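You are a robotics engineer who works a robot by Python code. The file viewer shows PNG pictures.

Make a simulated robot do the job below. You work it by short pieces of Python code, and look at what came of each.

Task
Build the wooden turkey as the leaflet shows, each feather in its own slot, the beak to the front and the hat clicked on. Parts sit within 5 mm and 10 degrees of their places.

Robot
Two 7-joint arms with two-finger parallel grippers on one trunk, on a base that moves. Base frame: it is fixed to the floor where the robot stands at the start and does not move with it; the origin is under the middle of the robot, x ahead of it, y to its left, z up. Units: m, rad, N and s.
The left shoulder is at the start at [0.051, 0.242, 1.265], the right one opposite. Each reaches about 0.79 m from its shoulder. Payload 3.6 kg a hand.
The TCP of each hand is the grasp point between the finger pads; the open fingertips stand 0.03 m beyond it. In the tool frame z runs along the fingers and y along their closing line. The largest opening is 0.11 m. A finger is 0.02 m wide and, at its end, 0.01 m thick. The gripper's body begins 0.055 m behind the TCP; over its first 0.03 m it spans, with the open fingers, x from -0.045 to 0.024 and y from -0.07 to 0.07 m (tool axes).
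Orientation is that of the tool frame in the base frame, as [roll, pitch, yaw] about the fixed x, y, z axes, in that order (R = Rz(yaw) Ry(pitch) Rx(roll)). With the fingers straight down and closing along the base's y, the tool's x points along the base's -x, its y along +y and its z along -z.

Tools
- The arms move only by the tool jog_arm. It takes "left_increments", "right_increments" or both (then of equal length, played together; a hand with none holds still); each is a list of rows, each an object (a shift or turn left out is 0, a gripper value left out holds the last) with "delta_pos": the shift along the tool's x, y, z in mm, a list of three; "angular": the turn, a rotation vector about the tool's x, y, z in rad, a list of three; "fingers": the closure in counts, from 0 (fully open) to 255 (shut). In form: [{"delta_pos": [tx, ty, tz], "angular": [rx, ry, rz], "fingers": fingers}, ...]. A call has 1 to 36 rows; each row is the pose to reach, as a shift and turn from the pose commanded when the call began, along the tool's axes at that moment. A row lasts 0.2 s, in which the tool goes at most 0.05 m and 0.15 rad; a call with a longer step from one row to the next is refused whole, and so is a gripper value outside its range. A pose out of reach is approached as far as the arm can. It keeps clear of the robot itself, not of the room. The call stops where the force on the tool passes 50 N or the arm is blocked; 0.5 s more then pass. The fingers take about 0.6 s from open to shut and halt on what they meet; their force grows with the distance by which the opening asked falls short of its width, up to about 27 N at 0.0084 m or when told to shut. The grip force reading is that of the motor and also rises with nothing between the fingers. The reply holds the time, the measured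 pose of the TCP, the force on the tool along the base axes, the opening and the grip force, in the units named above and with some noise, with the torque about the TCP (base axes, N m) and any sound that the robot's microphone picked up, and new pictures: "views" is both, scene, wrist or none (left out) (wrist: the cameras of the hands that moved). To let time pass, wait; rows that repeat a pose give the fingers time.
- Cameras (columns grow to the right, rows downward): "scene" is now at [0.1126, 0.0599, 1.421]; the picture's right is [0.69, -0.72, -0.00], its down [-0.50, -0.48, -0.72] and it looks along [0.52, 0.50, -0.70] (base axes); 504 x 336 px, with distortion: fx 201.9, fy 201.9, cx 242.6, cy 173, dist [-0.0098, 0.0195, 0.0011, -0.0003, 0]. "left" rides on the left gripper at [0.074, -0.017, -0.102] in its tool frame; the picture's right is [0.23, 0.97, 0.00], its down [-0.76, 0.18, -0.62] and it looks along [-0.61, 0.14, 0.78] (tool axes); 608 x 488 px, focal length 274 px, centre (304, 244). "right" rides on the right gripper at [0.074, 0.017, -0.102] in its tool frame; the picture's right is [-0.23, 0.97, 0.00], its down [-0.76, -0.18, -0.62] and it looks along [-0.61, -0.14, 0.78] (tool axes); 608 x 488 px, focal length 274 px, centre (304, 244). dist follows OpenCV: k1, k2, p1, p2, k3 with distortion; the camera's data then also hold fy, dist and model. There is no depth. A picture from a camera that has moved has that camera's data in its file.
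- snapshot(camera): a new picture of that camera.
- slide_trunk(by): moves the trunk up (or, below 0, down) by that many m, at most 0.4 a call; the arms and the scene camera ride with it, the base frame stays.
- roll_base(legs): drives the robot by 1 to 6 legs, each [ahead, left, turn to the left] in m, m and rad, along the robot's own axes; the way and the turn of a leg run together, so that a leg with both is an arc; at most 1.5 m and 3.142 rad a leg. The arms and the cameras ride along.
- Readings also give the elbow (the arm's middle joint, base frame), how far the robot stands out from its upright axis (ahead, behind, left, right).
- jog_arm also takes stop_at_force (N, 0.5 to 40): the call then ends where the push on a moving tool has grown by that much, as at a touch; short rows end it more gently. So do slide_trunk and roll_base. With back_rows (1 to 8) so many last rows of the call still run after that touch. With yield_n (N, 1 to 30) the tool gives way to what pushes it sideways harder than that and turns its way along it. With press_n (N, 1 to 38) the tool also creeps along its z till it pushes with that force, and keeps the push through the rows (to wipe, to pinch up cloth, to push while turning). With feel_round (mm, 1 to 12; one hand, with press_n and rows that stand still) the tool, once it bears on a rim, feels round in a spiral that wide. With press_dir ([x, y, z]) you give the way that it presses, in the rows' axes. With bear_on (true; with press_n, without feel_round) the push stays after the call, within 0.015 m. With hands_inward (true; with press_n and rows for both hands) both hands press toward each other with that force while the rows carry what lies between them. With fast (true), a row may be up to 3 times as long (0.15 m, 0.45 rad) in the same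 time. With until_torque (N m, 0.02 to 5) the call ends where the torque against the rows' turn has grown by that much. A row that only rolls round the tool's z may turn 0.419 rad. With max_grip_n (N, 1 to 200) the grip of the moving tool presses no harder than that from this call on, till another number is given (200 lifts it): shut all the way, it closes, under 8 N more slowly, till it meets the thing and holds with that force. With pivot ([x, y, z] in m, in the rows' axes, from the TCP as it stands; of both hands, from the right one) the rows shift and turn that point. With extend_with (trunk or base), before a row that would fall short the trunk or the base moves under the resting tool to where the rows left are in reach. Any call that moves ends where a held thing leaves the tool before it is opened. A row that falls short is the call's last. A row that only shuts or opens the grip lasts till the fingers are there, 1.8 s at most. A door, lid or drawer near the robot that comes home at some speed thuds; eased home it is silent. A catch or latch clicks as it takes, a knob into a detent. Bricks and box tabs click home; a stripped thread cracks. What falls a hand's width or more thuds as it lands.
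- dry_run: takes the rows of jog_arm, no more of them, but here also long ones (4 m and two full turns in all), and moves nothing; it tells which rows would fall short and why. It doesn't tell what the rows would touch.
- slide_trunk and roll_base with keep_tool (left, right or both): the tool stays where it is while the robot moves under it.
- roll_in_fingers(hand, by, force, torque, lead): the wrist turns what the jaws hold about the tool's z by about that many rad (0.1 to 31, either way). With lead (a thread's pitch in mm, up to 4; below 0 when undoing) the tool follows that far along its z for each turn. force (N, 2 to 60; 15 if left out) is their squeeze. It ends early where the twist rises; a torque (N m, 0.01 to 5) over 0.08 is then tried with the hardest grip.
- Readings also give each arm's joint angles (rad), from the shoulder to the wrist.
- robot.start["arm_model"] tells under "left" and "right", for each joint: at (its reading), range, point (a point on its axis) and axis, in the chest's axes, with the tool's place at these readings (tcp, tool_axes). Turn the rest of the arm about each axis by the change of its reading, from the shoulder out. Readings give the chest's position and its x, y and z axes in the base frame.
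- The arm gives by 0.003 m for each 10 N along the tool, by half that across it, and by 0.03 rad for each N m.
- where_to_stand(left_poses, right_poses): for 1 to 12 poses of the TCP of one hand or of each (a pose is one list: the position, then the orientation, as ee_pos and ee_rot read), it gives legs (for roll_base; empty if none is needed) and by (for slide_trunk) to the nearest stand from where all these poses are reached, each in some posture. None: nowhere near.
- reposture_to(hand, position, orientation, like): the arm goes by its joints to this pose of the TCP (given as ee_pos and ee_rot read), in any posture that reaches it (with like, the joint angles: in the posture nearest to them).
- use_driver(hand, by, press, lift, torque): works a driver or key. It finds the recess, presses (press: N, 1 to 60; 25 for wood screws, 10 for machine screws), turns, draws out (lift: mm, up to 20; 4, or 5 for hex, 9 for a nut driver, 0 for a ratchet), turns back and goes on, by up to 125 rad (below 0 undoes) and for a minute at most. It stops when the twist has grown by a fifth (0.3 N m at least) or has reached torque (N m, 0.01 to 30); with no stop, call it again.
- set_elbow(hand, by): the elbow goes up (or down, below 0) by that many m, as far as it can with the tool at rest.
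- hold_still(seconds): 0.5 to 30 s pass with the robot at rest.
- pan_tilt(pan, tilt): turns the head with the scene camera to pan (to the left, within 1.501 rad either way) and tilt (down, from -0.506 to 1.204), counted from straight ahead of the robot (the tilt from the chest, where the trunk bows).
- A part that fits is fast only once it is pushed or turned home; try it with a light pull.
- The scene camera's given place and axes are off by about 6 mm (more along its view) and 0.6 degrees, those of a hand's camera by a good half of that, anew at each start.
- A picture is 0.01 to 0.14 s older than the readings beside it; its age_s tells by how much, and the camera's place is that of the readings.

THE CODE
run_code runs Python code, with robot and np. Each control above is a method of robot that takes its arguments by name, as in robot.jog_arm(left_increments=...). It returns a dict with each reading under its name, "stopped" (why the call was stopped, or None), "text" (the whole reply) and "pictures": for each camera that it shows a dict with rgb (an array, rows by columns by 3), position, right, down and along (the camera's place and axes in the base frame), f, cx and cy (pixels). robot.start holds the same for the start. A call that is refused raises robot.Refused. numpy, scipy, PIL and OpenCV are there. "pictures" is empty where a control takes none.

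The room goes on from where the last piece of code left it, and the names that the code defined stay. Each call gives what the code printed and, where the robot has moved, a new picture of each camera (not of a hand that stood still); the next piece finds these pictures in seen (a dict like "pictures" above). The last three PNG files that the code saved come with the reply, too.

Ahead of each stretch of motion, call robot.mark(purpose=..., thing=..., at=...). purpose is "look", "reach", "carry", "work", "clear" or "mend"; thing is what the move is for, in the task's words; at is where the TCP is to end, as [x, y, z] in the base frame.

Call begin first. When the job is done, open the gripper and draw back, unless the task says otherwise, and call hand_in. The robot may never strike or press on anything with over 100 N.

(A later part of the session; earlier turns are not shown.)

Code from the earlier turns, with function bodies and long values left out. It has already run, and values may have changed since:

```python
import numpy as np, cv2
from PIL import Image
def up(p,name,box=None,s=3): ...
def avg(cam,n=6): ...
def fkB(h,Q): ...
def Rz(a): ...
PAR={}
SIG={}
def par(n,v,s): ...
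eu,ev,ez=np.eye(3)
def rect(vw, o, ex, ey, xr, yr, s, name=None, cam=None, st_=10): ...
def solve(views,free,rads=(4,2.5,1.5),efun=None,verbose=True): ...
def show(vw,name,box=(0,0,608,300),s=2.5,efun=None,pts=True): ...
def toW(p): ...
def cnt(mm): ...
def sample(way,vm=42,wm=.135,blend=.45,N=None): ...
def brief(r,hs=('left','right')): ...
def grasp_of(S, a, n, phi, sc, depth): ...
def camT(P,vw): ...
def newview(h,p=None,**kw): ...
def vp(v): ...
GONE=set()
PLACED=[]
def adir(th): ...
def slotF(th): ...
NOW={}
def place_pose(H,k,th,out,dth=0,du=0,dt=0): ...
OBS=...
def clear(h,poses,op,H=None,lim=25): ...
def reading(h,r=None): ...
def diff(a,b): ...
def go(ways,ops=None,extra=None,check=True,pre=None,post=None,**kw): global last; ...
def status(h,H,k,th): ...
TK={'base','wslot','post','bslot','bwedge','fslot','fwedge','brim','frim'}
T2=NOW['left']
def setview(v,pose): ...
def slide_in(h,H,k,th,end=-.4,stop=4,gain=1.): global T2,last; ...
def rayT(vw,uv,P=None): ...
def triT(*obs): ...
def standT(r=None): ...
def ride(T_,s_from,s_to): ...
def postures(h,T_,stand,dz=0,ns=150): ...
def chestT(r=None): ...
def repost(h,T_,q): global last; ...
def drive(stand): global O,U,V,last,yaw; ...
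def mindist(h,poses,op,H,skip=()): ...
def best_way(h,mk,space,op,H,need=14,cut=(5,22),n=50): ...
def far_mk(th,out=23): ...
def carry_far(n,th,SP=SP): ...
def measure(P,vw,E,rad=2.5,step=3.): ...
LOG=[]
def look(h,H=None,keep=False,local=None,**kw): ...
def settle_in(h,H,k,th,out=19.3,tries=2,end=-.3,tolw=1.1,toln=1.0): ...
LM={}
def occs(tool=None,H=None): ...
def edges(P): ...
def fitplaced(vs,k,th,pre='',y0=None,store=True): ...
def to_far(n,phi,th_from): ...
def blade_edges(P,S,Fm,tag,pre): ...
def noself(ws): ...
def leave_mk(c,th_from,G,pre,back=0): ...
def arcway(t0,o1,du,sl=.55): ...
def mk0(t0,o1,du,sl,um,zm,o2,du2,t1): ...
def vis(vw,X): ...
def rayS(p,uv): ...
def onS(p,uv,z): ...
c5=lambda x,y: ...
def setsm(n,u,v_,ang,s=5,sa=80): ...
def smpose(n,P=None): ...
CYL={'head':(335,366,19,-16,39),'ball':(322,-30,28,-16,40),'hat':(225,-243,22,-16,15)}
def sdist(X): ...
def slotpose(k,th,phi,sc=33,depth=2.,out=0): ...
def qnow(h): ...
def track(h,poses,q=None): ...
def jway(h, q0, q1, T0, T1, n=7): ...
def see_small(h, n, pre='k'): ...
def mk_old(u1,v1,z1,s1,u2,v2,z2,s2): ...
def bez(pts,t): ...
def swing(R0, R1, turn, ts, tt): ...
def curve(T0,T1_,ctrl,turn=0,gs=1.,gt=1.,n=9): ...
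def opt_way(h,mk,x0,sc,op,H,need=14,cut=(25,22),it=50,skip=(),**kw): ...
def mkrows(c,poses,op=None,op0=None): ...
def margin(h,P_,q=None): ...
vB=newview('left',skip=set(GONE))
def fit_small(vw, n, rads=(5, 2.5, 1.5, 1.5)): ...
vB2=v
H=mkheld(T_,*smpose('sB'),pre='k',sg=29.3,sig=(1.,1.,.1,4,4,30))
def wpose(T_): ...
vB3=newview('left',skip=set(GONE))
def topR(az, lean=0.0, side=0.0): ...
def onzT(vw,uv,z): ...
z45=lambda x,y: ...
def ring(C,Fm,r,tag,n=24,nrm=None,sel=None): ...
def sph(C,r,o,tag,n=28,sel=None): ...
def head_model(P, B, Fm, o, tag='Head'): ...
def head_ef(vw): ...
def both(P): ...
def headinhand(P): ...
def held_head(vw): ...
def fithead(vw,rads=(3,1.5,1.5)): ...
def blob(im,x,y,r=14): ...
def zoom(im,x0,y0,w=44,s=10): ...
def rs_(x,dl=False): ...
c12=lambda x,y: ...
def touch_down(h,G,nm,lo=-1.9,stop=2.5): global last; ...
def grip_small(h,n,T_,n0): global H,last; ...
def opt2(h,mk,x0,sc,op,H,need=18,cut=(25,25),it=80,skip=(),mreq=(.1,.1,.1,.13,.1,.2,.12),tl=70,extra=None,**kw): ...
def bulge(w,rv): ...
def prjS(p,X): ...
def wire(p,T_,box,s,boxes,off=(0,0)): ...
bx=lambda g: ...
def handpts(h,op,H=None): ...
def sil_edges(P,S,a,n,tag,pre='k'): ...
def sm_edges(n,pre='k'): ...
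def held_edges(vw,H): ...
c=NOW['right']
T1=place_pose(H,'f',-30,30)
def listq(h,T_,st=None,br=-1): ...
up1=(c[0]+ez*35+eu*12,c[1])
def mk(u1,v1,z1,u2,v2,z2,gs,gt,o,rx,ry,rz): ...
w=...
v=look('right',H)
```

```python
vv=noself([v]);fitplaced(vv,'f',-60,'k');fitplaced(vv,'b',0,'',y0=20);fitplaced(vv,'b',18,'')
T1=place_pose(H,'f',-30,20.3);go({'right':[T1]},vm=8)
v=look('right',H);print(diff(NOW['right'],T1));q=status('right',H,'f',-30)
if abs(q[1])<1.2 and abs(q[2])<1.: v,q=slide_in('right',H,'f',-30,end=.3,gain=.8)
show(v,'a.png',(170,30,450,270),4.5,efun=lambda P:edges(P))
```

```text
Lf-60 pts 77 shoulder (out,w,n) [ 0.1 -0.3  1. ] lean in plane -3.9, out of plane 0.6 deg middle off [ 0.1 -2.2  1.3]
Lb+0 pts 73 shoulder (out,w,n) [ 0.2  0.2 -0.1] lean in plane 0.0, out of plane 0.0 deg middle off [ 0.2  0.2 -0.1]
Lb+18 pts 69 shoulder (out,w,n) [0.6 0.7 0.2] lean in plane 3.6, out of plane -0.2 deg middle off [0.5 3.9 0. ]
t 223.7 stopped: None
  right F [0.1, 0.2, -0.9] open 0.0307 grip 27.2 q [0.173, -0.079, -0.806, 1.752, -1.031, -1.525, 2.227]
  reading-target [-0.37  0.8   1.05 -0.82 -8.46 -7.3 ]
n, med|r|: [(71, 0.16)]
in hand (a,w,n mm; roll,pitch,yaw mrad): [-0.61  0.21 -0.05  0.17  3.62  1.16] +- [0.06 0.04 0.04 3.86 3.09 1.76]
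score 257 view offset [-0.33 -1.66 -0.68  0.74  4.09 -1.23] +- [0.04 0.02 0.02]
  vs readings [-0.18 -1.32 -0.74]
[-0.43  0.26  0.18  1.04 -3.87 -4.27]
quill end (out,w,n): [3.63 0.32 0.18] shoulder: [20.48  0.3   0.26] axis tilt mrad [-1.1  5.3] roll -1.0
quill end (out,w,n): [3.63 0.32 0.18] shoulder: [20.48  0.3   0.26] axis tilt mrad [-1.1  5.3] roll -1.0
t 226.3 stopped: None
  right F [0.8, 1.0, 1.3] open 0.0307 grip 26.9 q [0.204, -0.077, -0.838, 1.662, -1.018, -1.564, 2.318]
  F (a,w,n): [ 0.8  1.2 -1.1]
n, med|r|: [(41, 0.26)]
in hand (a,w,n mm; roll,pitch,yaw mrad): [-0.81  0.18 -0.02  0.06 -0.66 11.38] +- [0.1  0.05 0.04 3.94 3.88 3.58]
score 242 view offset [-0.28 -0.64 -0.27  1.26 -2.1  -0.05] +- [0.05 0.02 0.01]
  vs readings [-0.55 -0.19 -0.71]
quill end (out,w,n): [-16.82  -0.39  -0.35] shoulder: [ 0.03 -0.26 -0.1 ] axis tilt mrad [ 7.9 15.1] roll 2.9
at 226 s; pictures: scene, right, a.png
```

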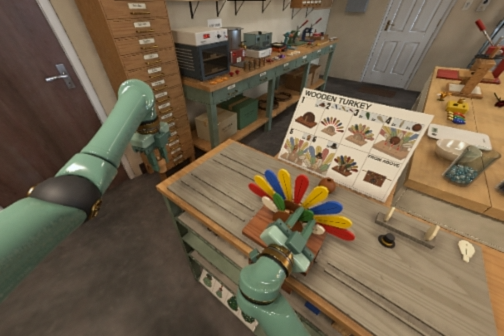

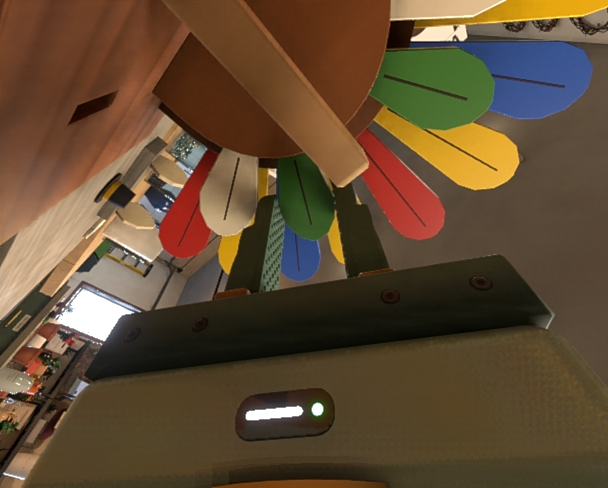

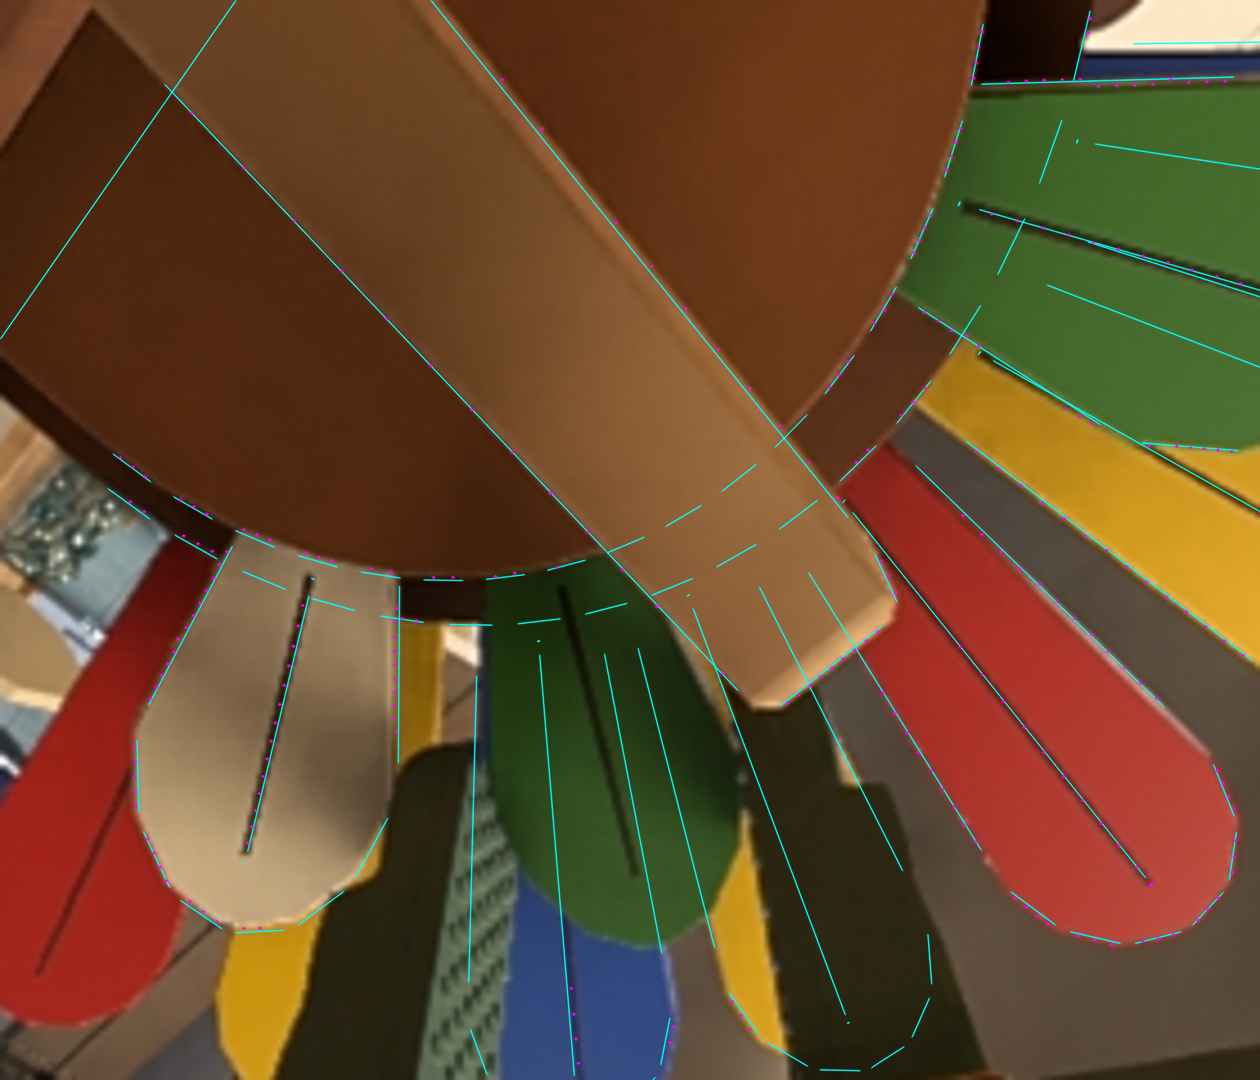

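```python
F0=slotF(-30);c=NOW['right']=T2;PLACED.append(('f',-30,'k'))
rel=[(c[0]+F0[:,1]*1.2,c[1]),(c[0]+F0[:,1]*2,c[1])];p2=(rel[1][0]+adir(-30)*45-eu*2,c[1])
rows=mkrows(c,rel+sample([rel[1],p2],vm=14));rows[0]['fingers']=int(round(cnt(36)))
robot.mark(purpose='clear',thing='small green feather',at=toW(p2[0]))
last=robot.jog_arm(right_increments=rows);brief(last,['right']);NOW['right']=p2
TK.discard('Lf-60');LM.pop('Lf-60')
v=look('right',None,local=True);vv=dict(v,occ=[])
fitplaced([vv],'f',-60,'k');fitplaced([vv],'f',-30,'k');up(v['p'],'a.png',(0,40,300,330),4.5)
p=avg('scene',8);up(p,'b.png',(370,120,504,290),7)
```

```text
t 228.0 stopped: None
  right F [0.7, 0.5, 1.1] open 0.0359 grip 0.1 q [0.176, -0.047, -0.826, 1.854, -0.972, -1.567, 2.162]
score 163 view offset [-2.04  1.5  -0.82 -0.14 -0.02  2.4 ] +- [0.08 0.04 0.04]
  vs readings [-1.63  1.51 -0.75]
Lf-60 pts 81 shoulder (out,w,n) [ 0.1 -0.5  0.8] lean in plane -3.5, out of plane 1.0 deg middle off [ 0.  -2.2  1.3]
Lf-30 pts 82 shoulder (out,w,n) [-0.1 -0.5  0.2] lean in plane -3.7, out of plane -0.1 deg middle off [-0.1 -2.4  0.2]
at 228 s; pictures: scene, right, a.png, b.png
```

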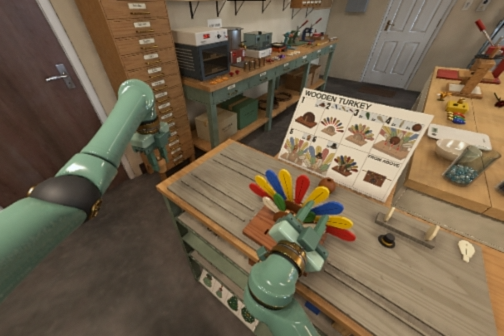

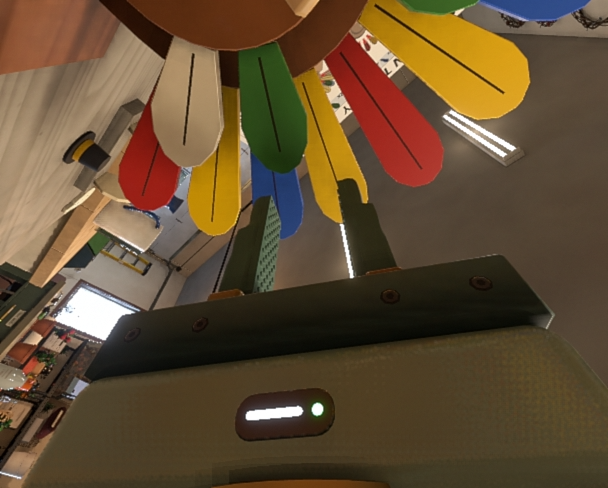

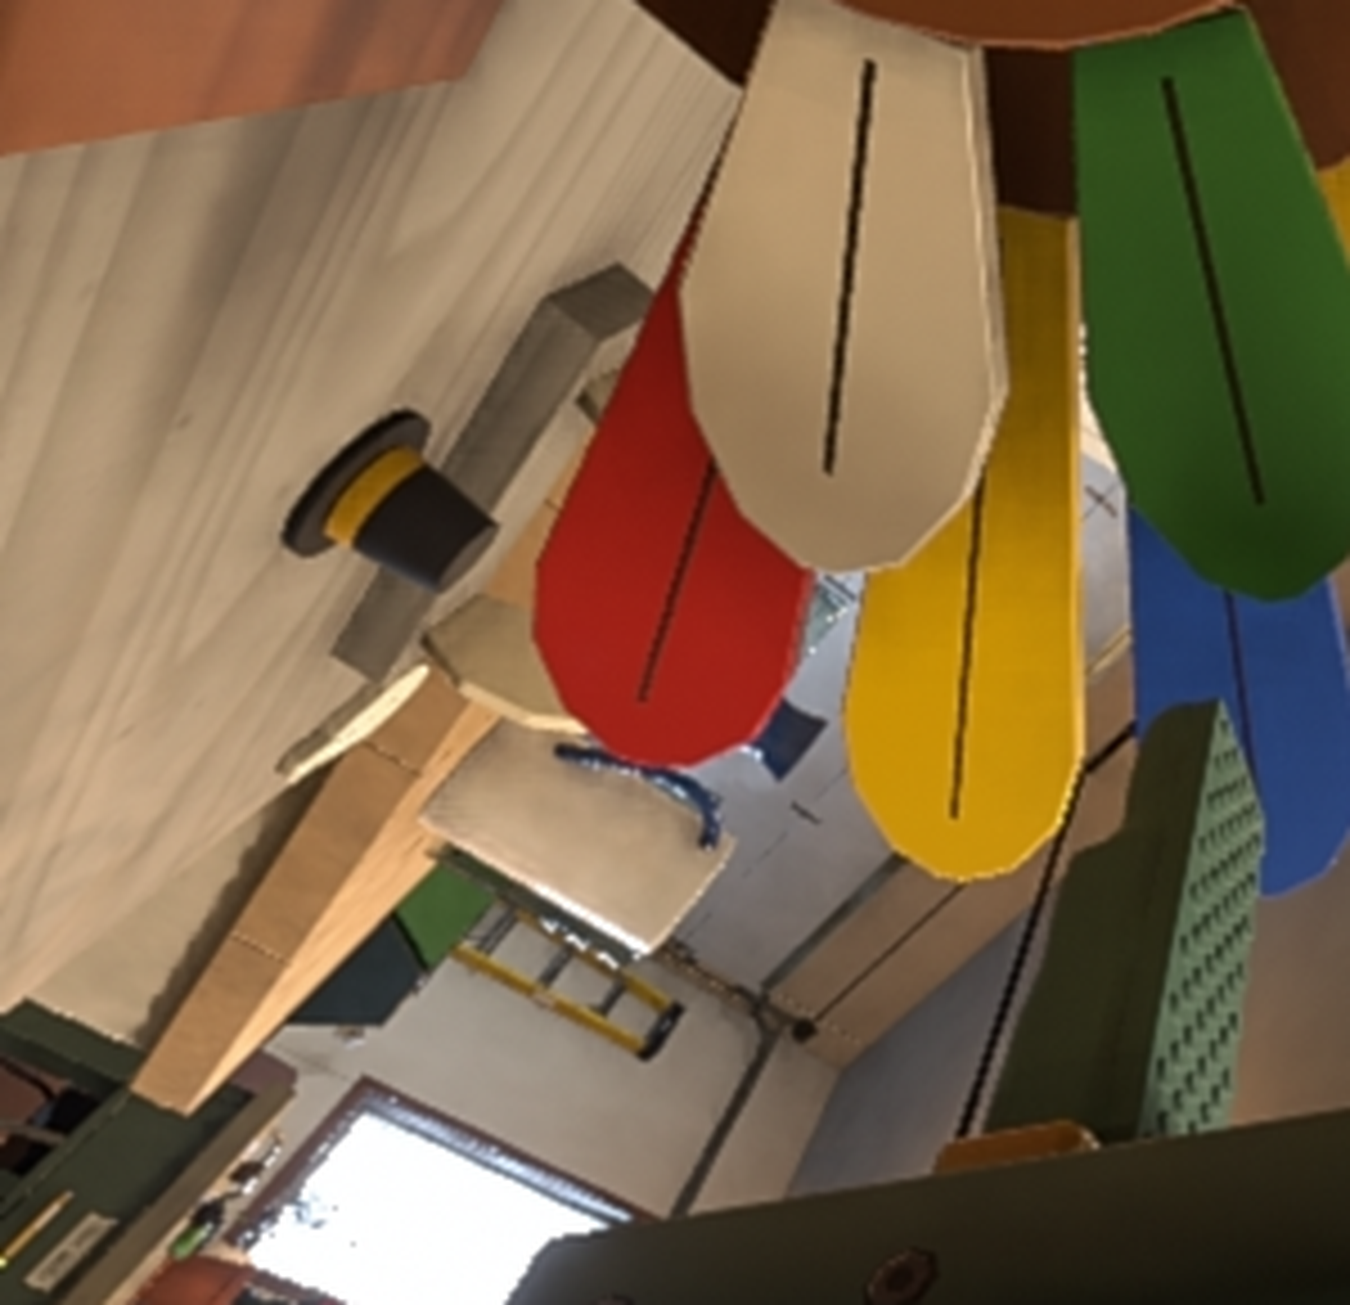

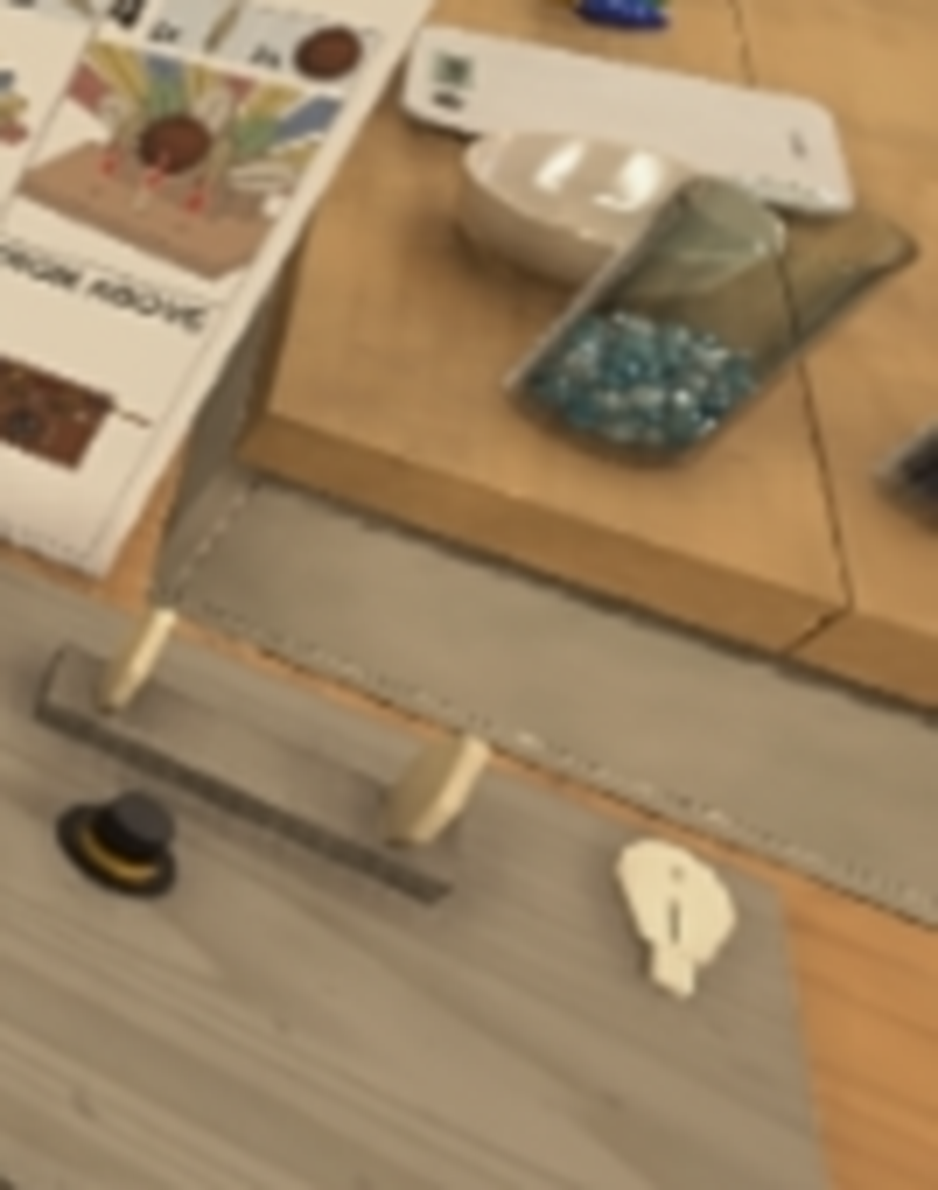

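```python
def triR(*rays):
    A=np.zeros((3,3));b=np.zeros(3)
    for o,d in rays: d=d/np.linalg.norm(d);M=np.eye(3)-np.outer(d,d);A+=M;b+=M@o
    X=np.linalg.solve(A,b);return X.round(0),[round(float(np.linalg.norm(np.cross(X-o,d/np.linalg.norm(d)))),1) for o,d in rays]
s7=lambda x,y:(370+x/7-.5,120+y/7-.5);r45=lambda x,y:(x/4.5-.5,40+y/4.5-.5)
print('seam top',triR(rayS(p,s7(848,607)),rayT(v,r45(420,775))),'bottom',triR(rayS(p,s7(790,655)),rayT(v,r45(365,745))))
print('E quill',triR(rayS(p,s7(672,993)),rayT(v,r45(285,775))),onS(p,s7(672,993),-11).round(0),'tip',onS(p,s7(660,842),-11).round(0))
X=triR(rayS(p,s7(848,607)),rayT(v,r45(420,775)))[0]
print('corner',onS(p,s7(268,415),X[2]).round(0),'jar foot',onS(p,s7(640,450),X[2]).round(0),'holder',onS(p,s7(437,903),-16).round(0),onS(p,s7(38,715),-16).round(0))
for nm,(x,y),vv_ in(('wing1 top',(166,613),-229),('wing2 top',(476,741),-331)):
    o_,d_=rayS(p,s7(x,y));print(nm,(o_+d_*(300-o_[0])/d_[0]).round(0))
```

```text
seam top (array([ 417., -456.,   33.]), [50.3, 50.3]) bottom (array([ 408., -452.,   11.]), [47.4, 47.4])
E quill (array([ 295., -420.,  -19.]), [4.8, 4.8]) [ 282. -417.  -11.] tip [ 359. -417.  -11.]
corner [ 494. -254.   33.] jar foot [ 571. -394.   33.] holder [ 277. -353.  -16.] [ 278. -211.  -16.]
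wing1 top [ 300. -230.   49.]
wing2 top [ 300. -332.   49.]
at 228 s; pictures: none, as the robot has not moved
```

```python
o1,d1=rayT(v,r45(420,775));_,d2=rayT(v,r45(190,1110));nrm=np.cross(d1,d2)
for xy in((268,415),(560,512),(848,607),(936,640)):
    o_,d_=rayS(p,s7(*xy));print((o_+d_*((o1-o_)@nrm)/(d_@nrm)).round(0))
```

```text
[ 601. -274.  -34.]
[ 604. -401.  -34.]
[ 604. -503.  -34.]
[ 599. -529.  -33.]
at 228 s; pictures: none, as the robot has not moved
```

```python
OBS['bench2']=([590,-900,-300],[1500,-260,120]);OBS['holder']=([278,-349,-16],[322,-205,2]);OBS['wing1']=([276,-232,0],[324,-224,56]);OBS['wing2']=([276,-333,0],[324,-325,56]);setsm('E',304,-413,0.)
for k,x,s_ in(('Qu',320,6),('Qv',-28,6),('Qa',300,300),('QR',27.5,2),('Qc',25,3),('Qt',49,3),('Qr',14,2),('Qh',12.8,1)): par(k,x,s_)
def ball_model(P,B,Fm,o,tag='Ball',sphere=True):
    x,y,z=Fm.T;T_=B+z*P['Qt'];E=ring(T_,Fm,P['Qr'],tag);h_=P['Qh']/2
    for a,b in((x,y),(y,-x),(-x,-y),(-y,x)): E.append((T_+a*h_-b*(h_-1.2),T_+a*h_+b*(h_-1.2),'edge',z,None,tag))
    if sphere: E+=sph(B+z*P['Qc'],P['QR'],o,tag,sel=lambda X:6<(X-B)@z<P['Qt']-6)
    return E
def ball_ef(vw):
    def ef(P): return ball_model(P,np.array([P['Qu'],P['Qv'],-16]),Rz(np.degrees(P['Qa']/1000)),camT(P,vw)[0])
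    return ef
print(triT((vB,(464,235)),(vB2,(521.5,263.5)),(vB3,(478,187.5))))
X=triT((vB,(464,235)),(vB2,(521.5,263.5)),(vB3,(478,187.5)))[0]
im=[rect(w_,[X[0],X[1],X[2]],-ev,eu,(-40,40),(-40,40),6) for w_ in(vB,vB2,vB3)];Image.fromarray(np.hstack(im)).save('a.png')
```

```text
(array([323.1, -32. ,  32. ]), [array([0.6, 0. ]), array([ 0.8, -0.2]), array([-1. ,  0.2])])
at 228 s; pictures: a.png
```

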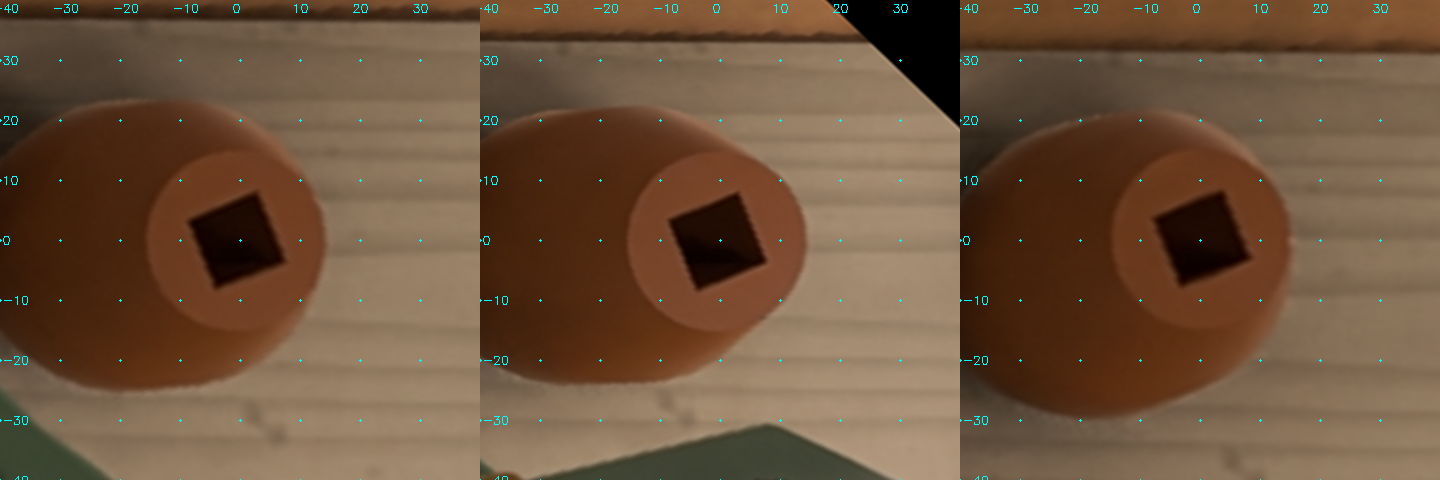

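```python
par('Qu',323,3);par('Qv',-32,3);par('Qa',400,100);par('Qt',48,3);par('Qr',14.8,1);par('Qc',24,3);par('QR',26,2);par('Qe',1.,.2)
def hull_edges(B,Fm,o,prof,tag,n=32,sel=None):
    # silhouette of a smooth body of revolution; prof(h)->(r,dr/dh)
    ol=(o-B)@Fm;ph=np.arctan2(ol[1],ol[0]);d=np.hypot(ol[0],ol[1]);E=[]
    for h0 in prof[1]:
        for sg in(1,-1):
            pts_=[];ok=True
            for h in(h0-.7,h0+.7):
                r,dr=prof[0](h);c_=(r+dr*(ol[2]-h))/d;ok&=abs(c_)<.97;t=ph+sg*np.arccos(np.clip(c_,-.97,.97));pts_.append(B+Fm@np.array([r*np.cos(t),r*np.sin(t),h]))
            m=(pts_[0]+pts_[1])/2;E.append((pts_[0],pts_[1],'edge' if ok and (sel is None or sel(m)) else 'none',(o-m)/np.linalg.norm(o-m),None,tag))
    return E
def ball_model(P,B,Fm,o,tag='Ball',body=True):
    x,y,z=Fm.T;T_=B+z*P['Qt'];E=ring(T_,Fm,P['Qr'],tag);h_=P['Qh']/2
    for a,b in((x,y),(y,-x),(-x,-y),(-y,x)): E.append((T_+a*h_-b*(h_-1.2),T_+a*h_+b*(h_-1.2),'edge',z,None,tag))
    def pf(h):
        k=(P['QR']**2-P['Qr']**2)/(P['Qt']-P['Qc'])**2;r=np.sqrt(P['QR']**2-k*(h-P['Qc'])**2);return r,-k*(h-P['Qc'])/r
    if body: E+=hull_edges(B,Fm,o,(pf,np.arange(4,45,2.)),tag)
    return E
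ws=[vB,vB2,vB3]
for w_ in ws: w_['tags']=None;w_['occ']=[];w_['skip']=()
def solve_multi(ws,efs,free,rads):
    # each view has its own silhouette: stack the models and let each view see its own tag
    def ef(P): return [e[:5]+('m%d'%i,) for i,f in enumerate(efs) for e in f(P)]
    w2=[dict(w_,tags={'m%d'%i}) for i,w_ in enumerate(ws)];sd=solve(w2,free,rads=rads,efun=ef);print({k:(round(PAR[k],2),round(float(s_),2)) for k,s_ in sd.items() if k[0]!='V'});return w2,ef
for w_ in ws[1:]:
    for k in vp(w_)[:3]: SIG[k]=(PAR[k],.7)
w2,ef=solve_multi(ws,[ball_ef(w_) for w_ in ws],['Qu','Qv','Qa','Qt','Qr','Qc','QR','Qh']+vp(vB2)[:3]+vp(vB3)[:3],(4,2.5,1.5,1.5))
show(w2[1],'a.png',(410,180,570,310),7,efun=ef);show(w2[0],'b.png',(385,165,505,280),7,efun=ef)
```

```text
n, med|r|: [(119, 0.22), (138, 0.19), (120, 0.21)]
{'Qu': (322.95, 0.04), 'Qv': (-32.55, 0.38), 'Qa': (383.52, 8.86), 'Qt': (46.62, 0.48), 'Qr': (15.13, 0.05), 'Qc': (17.84, 0.57), 'QR': (28.4, 0.1), 'Qh': (12.72, 0.07)}
at 228 s; pictures: a.png, b.png
```

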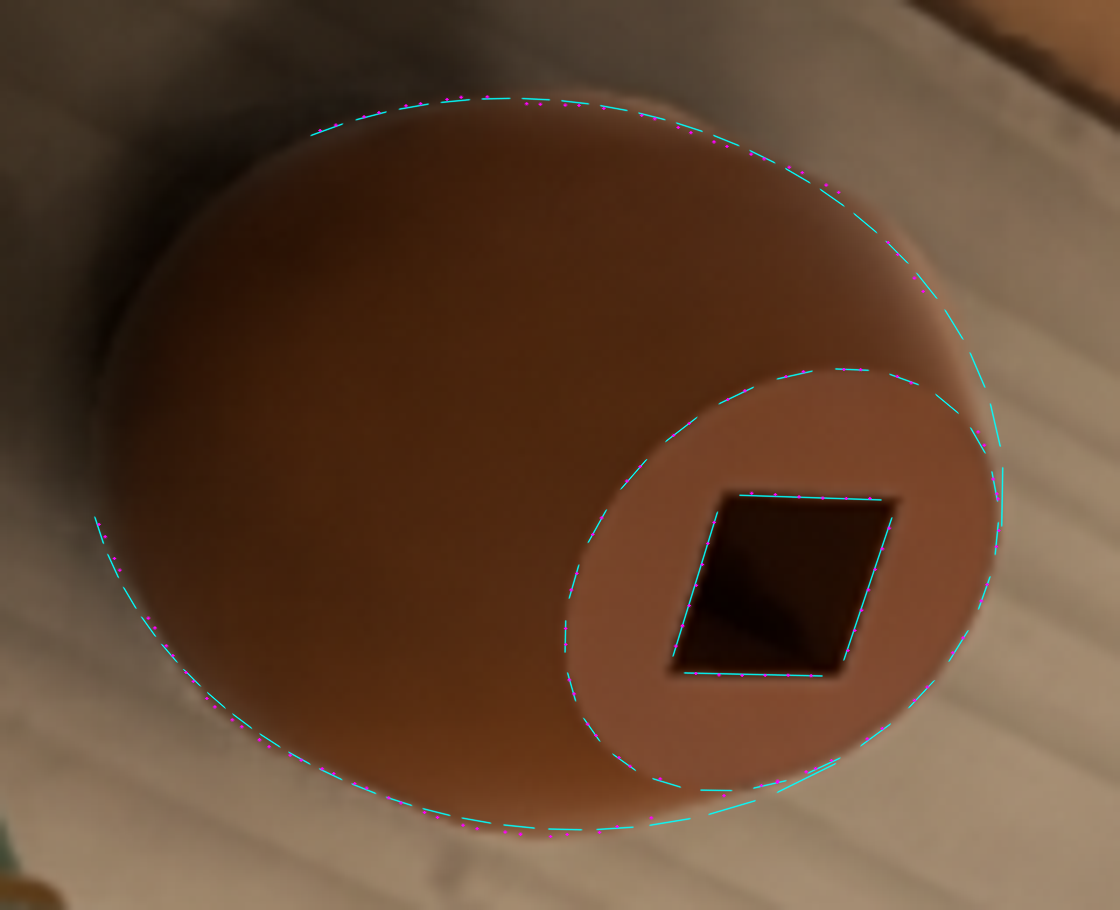

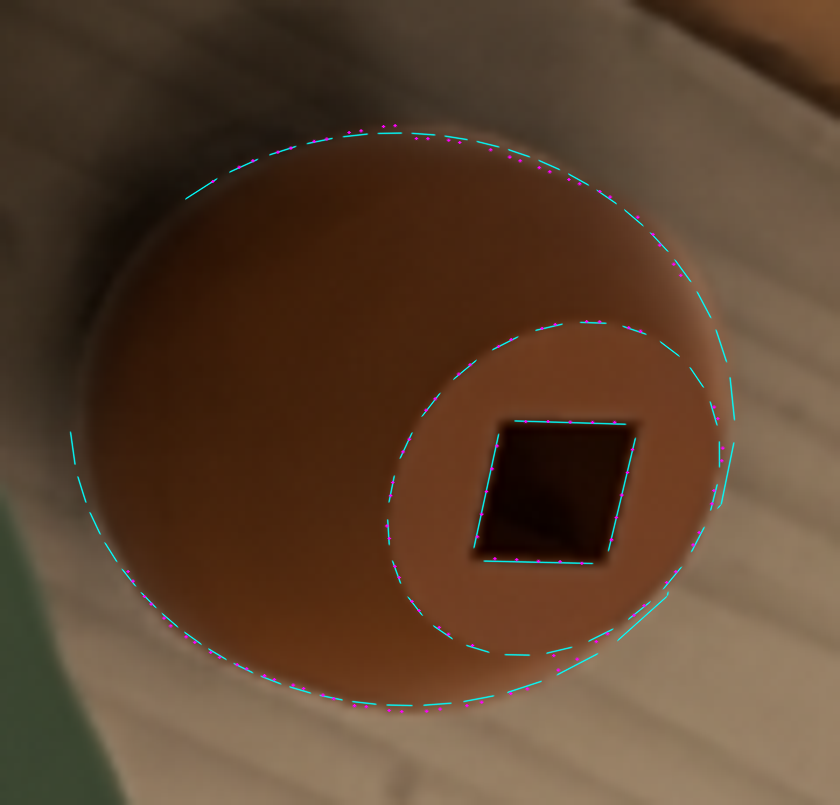

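```python
S5=(-350,-150,27);sN=standT();CYL['ball']=(323,-32,30,-16,34)
GE=grasp_of(*smpose('sE'),0,46,2.5);preE=(GE[0]+ez*70-eu*5,GE[1]);pre0=ride(preE,S5,sN);print(pre0[0].round(0))
listq('right',GE,S5);print('slot');listq('right',slotpose('f',0,0,46,2.5,0),S5);print('slot 50');listq('right',slotpose('f',0,0,46,2.5,50),S5)
c=NOW['right'];print(swing(c[1],pre0[1],0,1,1)[1])
def mk(u1,v1,z1,u2,v2,z2,gs,gt,rx,ry,rz): return bulge(curve(c,pre0,[[u1,v1,z1],[u2,v2,z2]],0,abs(gs),abs(gt)),[rx,ry,rz])[1:]
w,x=opt2('right',mk,[45,-150,240,220,-330,200,1.1,1.,0,0,0],[12,15,15,15,15,15,.1,.1,.06,.06,.06],46,None,need=20,cut=(10,5),it=80,tl=35,mreq=(.1,.1,.1,.25,.1,.25,.25),wm=.14)
```

```text
[ 289. -463.   84.]
    [1.6, 0.2, 2.11, 0.94, -1.48, -1.32, -0.25] 0.46 [110.0, -284.0, 323.0]
    [1.71, 0.28, 2.37, 0.94, -1.86, -1.15, -0.23] 0.2 [115.0, -305.0, 351.0]
    [1.48, 0.15, 1.87, 0.94, -1.17, -1.48, -0.21] 0.55 [104.0, -273.0, 295.0]
    [1.35, 0.12, 1.61, 0.94, -0.81, -1.67, -0.12] 0.53 [94.0, -271.0, 262.0]
    [1.19, 0.14, 1.3, 0.94, -0.4, -1.88, 0.05] 0.54 [83.0, -283.0, 225.0]
    [1.08, 0.19, 1.08, 0.94, -0.09, -2.02, 0.2] 0.59 [74.0, -299.0, 203.0]
    [0.96, 0.27, 0.8, 0.94, 0.3, -2.16, 0.41] 0.67 [64.0, -327.0, 182.0]
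    [0.88, 0.37, 0.58, 0.94, 0.61, -2.23, 0.57] 0.64 [58.0, -356.0, 173.0]
    [1.75, 0.91, -2.48, 0.94, 2.5, -1.14, 0.59] 0.09 [96.0, -458.0, 352.0]
    [1.53, 1.01, -1.97, 0.94, 2.2, -1.33, 0.74] 0.59 [84.0, -480.0, 321.0]
    [0.8, 0.53, 0.25, 0.94, 1.0, -2.22, 0.76] 0.64 [53.0, -399.0, 173.0]
    [1.34, 1.03, -1.6, 0.94, 2.04, -1.46, 0.8] 0.82 [76.0, -487.0, 298.0]
    [1.17, 1.01, -1.27, 0.94, 1.91, -1.59, 0.85] 0.91 [70.0, -488.0, 276.0]
    [0.78, 0.68, -0.07, 0.94, 1.29, -2.12, 0.86] 0.74 [52.0, -436.0, 188.0]
    [0.83, 0.82, -0.39, 0.94, 1.5, -1.97, 0.89] 0.89 [55.0, -463.0, 211.0]
slot
    [0.28, -0.0, -1.04, 1.74, -0.79, -1.88, 1.9] 0.4 [-140.0, -285.0, 53.0]
    [0.48, 0.09, -1.24, 1.74, -0.42, -2.21, 2.14] 0.49 [-82.0, -284.0, 70.0]
    [0.63, 0.13, -1.4, 1.74, -0.08, -2.48, 2.41] 0.38 [-43.0, -277.0, 91.0]
    [0.76, 0.14, -1.54, 1.74, 0.29, -2.76, 2.73] 0.1 [-15.0, -266.0, 112.0]
slot 50
    [0.3, -0.04, -1.0, 1.86, -0.78, -1.88, 1.73] 0.36 [-140.0, -273.0, 56.0]
    [0.52, 0.07, -1.21, 1.86, -0.39, -2.26, 2.02] 0.47 [-73.0, -274.0, 76.0]
    [0.65, 0.11, -1.34, 1.86, -0.08, -2.51, 2.27] 0.35 [-38.0, -269.0, 96.0]
    [0.76, 0.13, -1.43, 1.86, 0.22, -2.75, 2.53] 0.11 [-14.0, -264.0, 113.0]
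-0.4987777214166581
67 tries
clear 19.9 length 622 rows 15 [43.75, -101.02, 246.25, 260.77, -295.81, 188.42, 1.17, 1.08, -0.26, 0.02, 0.09] margins [1.32 0.13 1.76 0.23 2.05 0.35 1.12] end [ 1.03  0.24  0.81  1.13  0.43 -2.5   0.55] every row is in reach
at 228 s; pictures: scene
```

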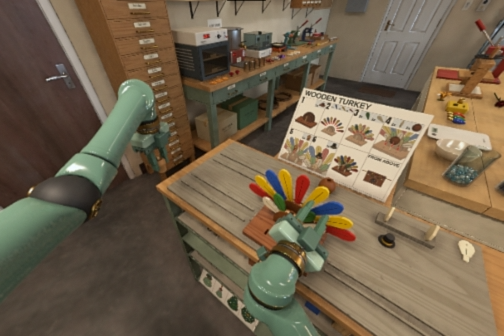

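```python
def armclear(h,P_,q=None):
    cp,cr=chestT();Q=np.array([t[0] for t in track(h,P_,q)]);p_,R_,PP,A_=fkB(h,Q);J=PP*1000@cr.T+cp;out=1e9
    for j in J:
        X=np.vstack([np.linspace(j[1],j[3],8),np.linspace(j[3],j[5],10)]);D=sdist(X);k=min(D,key=lambda k:D[k].min())
        if D[k].min()<out: out,nm=D[k].min(),k
    return round(out-58,0),nm
P_=sample([c]+w,wm=.14);print(armclear('right',P_),robot.dry_run(right_increments=mkrows(c,sample([c]+[(p_+np.array([-4,-3,3])*min(1,i/2),R_) for i,(p_,R_) in enumerate(w)],wm=.14)))['text'][:120])
assert armclear('right',P_)[0]>15
robot.mark(purpose='reach',thing='small cream feather',at=toW(GE[0]))
go({'right':w},{'right':(46,3)},wm=.14)
drive(S5)
vE=newview('right',skip=set(GONE));LOG.append(vE);setview(vE,reading('right'));show(vE,'a.png',(0,0,608,300),2.5,efun=sm_edges('sE'));print(NOW['right'][0].round(1))
```

```text
(np.float64(83.0), 'mat') every row is in reach
t 231.5 stopped: None
  right F [-0.7, 0.2, 1.2] open 0.0465 grip 0.1 q [0.991, 0.279, 0.737, 1.134, 0.588, -2.56, 0.642]
  reading-target [ 0.57 -2.86  1.23  3.43 -8.07  4.85]
[0.05114545767541424, 0.012735908351863801, 0.02297464443964159]
max u -350.0
t 232.9 stopped: None
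  left F [-0.9, -0.5, -0.8] open 0.0346 grip 27.2 q [1.155, 0.424, -0.337, 0.927, 1.508, -2.489, -0.764]
  right F [-0.3, -0.1, -0.3] open 0.0465 grip 0.1 q [0.988, 0.279, 0.733, 1.138, 0.586, -2.557, 0.642]
(np.float64(-348.49405006897695), np.float64(-149.25654143750378), np.float64(26.944156987082646)) [0.655, 0.326, 0.479, 0.609]
[ 336.5 -414.5   85.1]
at 233 s; pictures: scene, right, left, a.png
```

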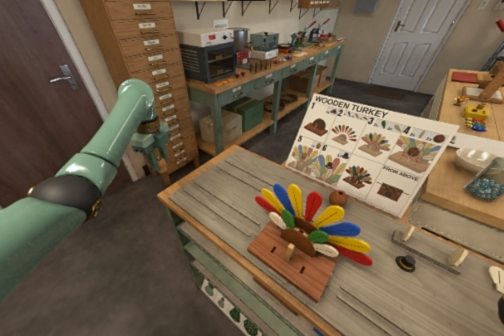

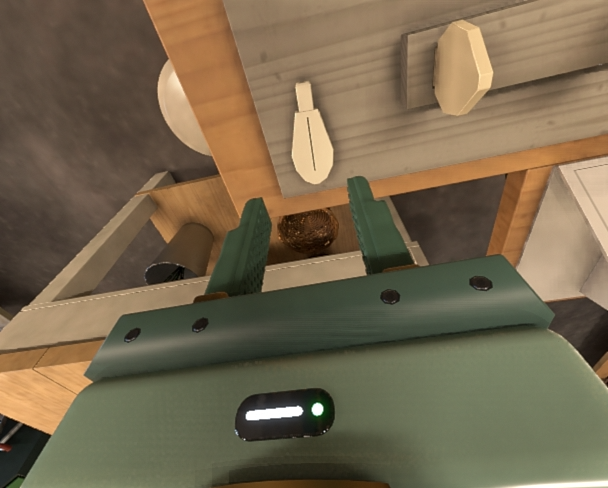

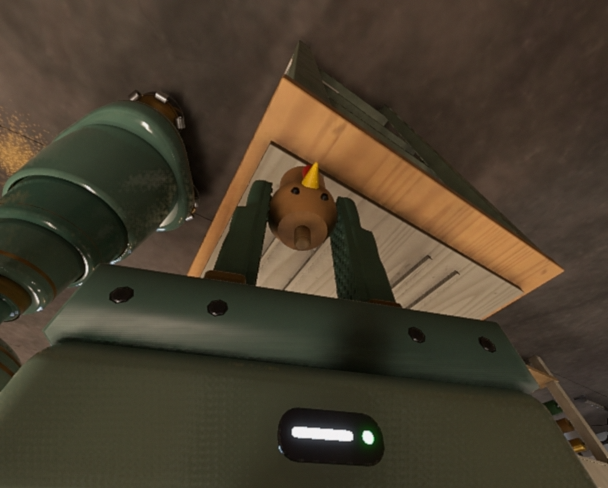

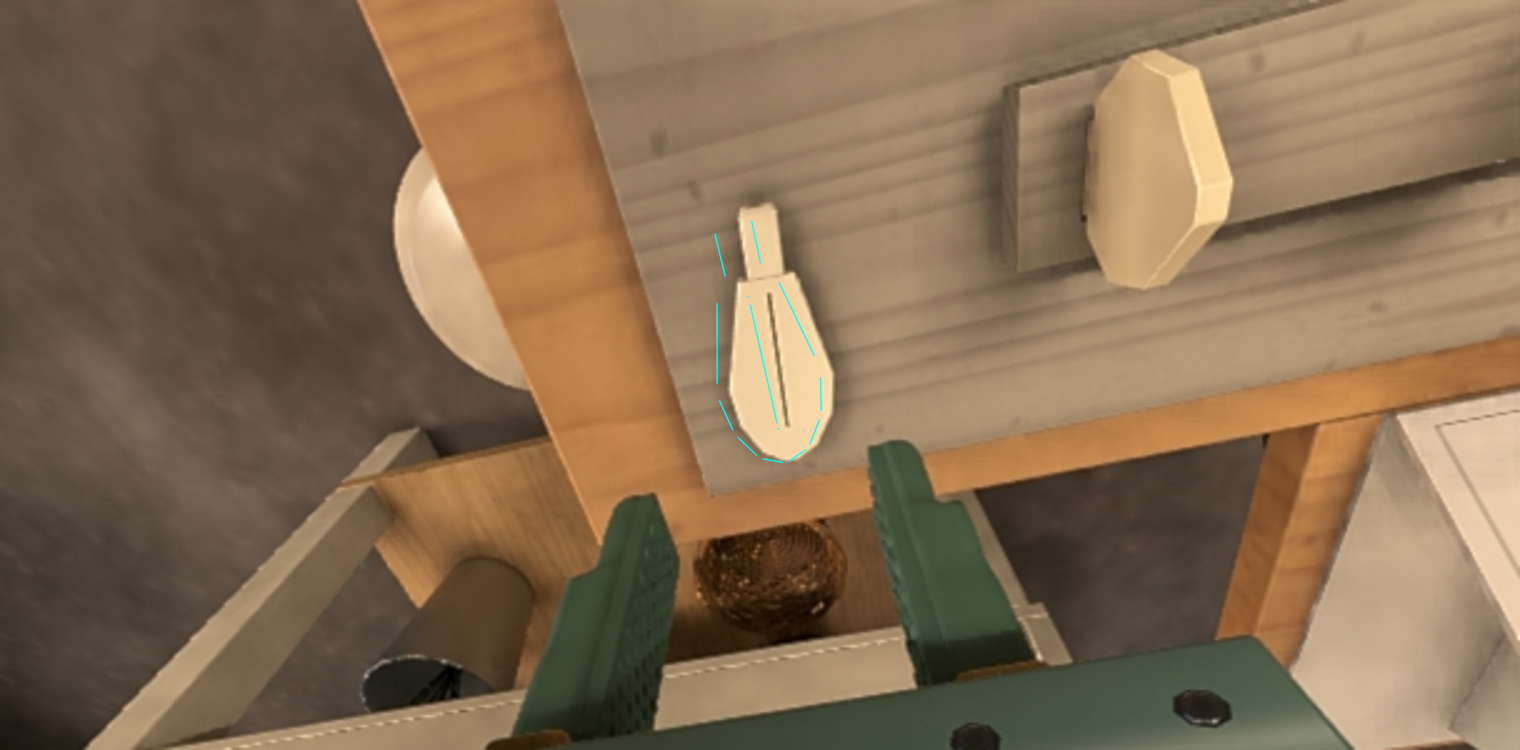

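```python
a0=onzT(vE,(769/2.5-.5,293/2.5-.5),-10.6);a1=onzT(vE,(787/2.5-.5,427/2.5-.5),-10.6);d=(a1-a0)/np.linalg.norm(a1-a0);S=a0-d*3.85;setsm('E',S[0],S[1],np.arctan2(d[1],d[0]))
fit_small(vE,'sE',rads=(3,1.5,1.5))
GE=grasp_of(*smpose('sE'),0,47,2.5);preE=(GE[0]+ez*13,GE[1]);clear('right',sample([NOW['right'],preE,GE],vm=8),46)
robot.mark(purpose='reach',thing='small cream feather',at=toW(GE[0]))
go({'right':[preE]},vm=25)
v,T_=see_small('right','sE');NOW['right']=T_;vE2=v
touch_down('right',GE,'sE',lo=-1.3);v,T_=see_small('right','sE');vE3=v
show(v,'a.png',(200,60,608,300),3.5,efun=sm_edges('sE'))
```

```text
n, med|r|: [(70, 0.16)]
{'sEu': (304.59, 0.17), 'sEv': (-407.22, 0.06), 'sEa': (-68.54, 2.25), 'V97_2': (0.48, 0.45)}
clear: finger-mat 0.0@10, finger-sE 7.3@9, body-wing2 23.2@10 / 11
t 234.3 stopped: None
  right F [-0.7, -0.6, 0.7] open 0.0465 grip 0.0 q [0.901, 0.323, 0.651, 1.002, 0.553, -2.297, 0.641]
  reading-target [-0.35  1.11 -0.97 -6.44  2.45 -1.59]
n, med|r|: [(86, 0.27)]
deep corner (s,w,above mat) [46.01  0.66 13.67] +- [0.17 0.09 0.28] vs reading [-0.5  -0.18  1.67  1.18  0.55 -3.17]
t 236.9 stopped: stopped in row 9 (right hand): the force on the tool changed by as much as was asked; the commanded pose now lies on the row's line, as far along as the tool got
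  right F [-0.6, -0.4, 0.6] open 0.0465 grip 0.0 q [0.883, 0.342, 0.63, 0.962, 0.555, -2.225, 0.607]
9 rows; reading-G [ 0.12 -2.36 -1.57  0.26 -5.03  5.4 ]
n, med|r|: [(90, 0.22)]
deep corner (s,w,above mat) [48.28 -0.43  0.26] +- [0.14 0.07 0.23] vs reading [ 1.    1.77  1.8   1.25  0.77 -2.12]
at 237 s; pictures: scene, right, a.png
```

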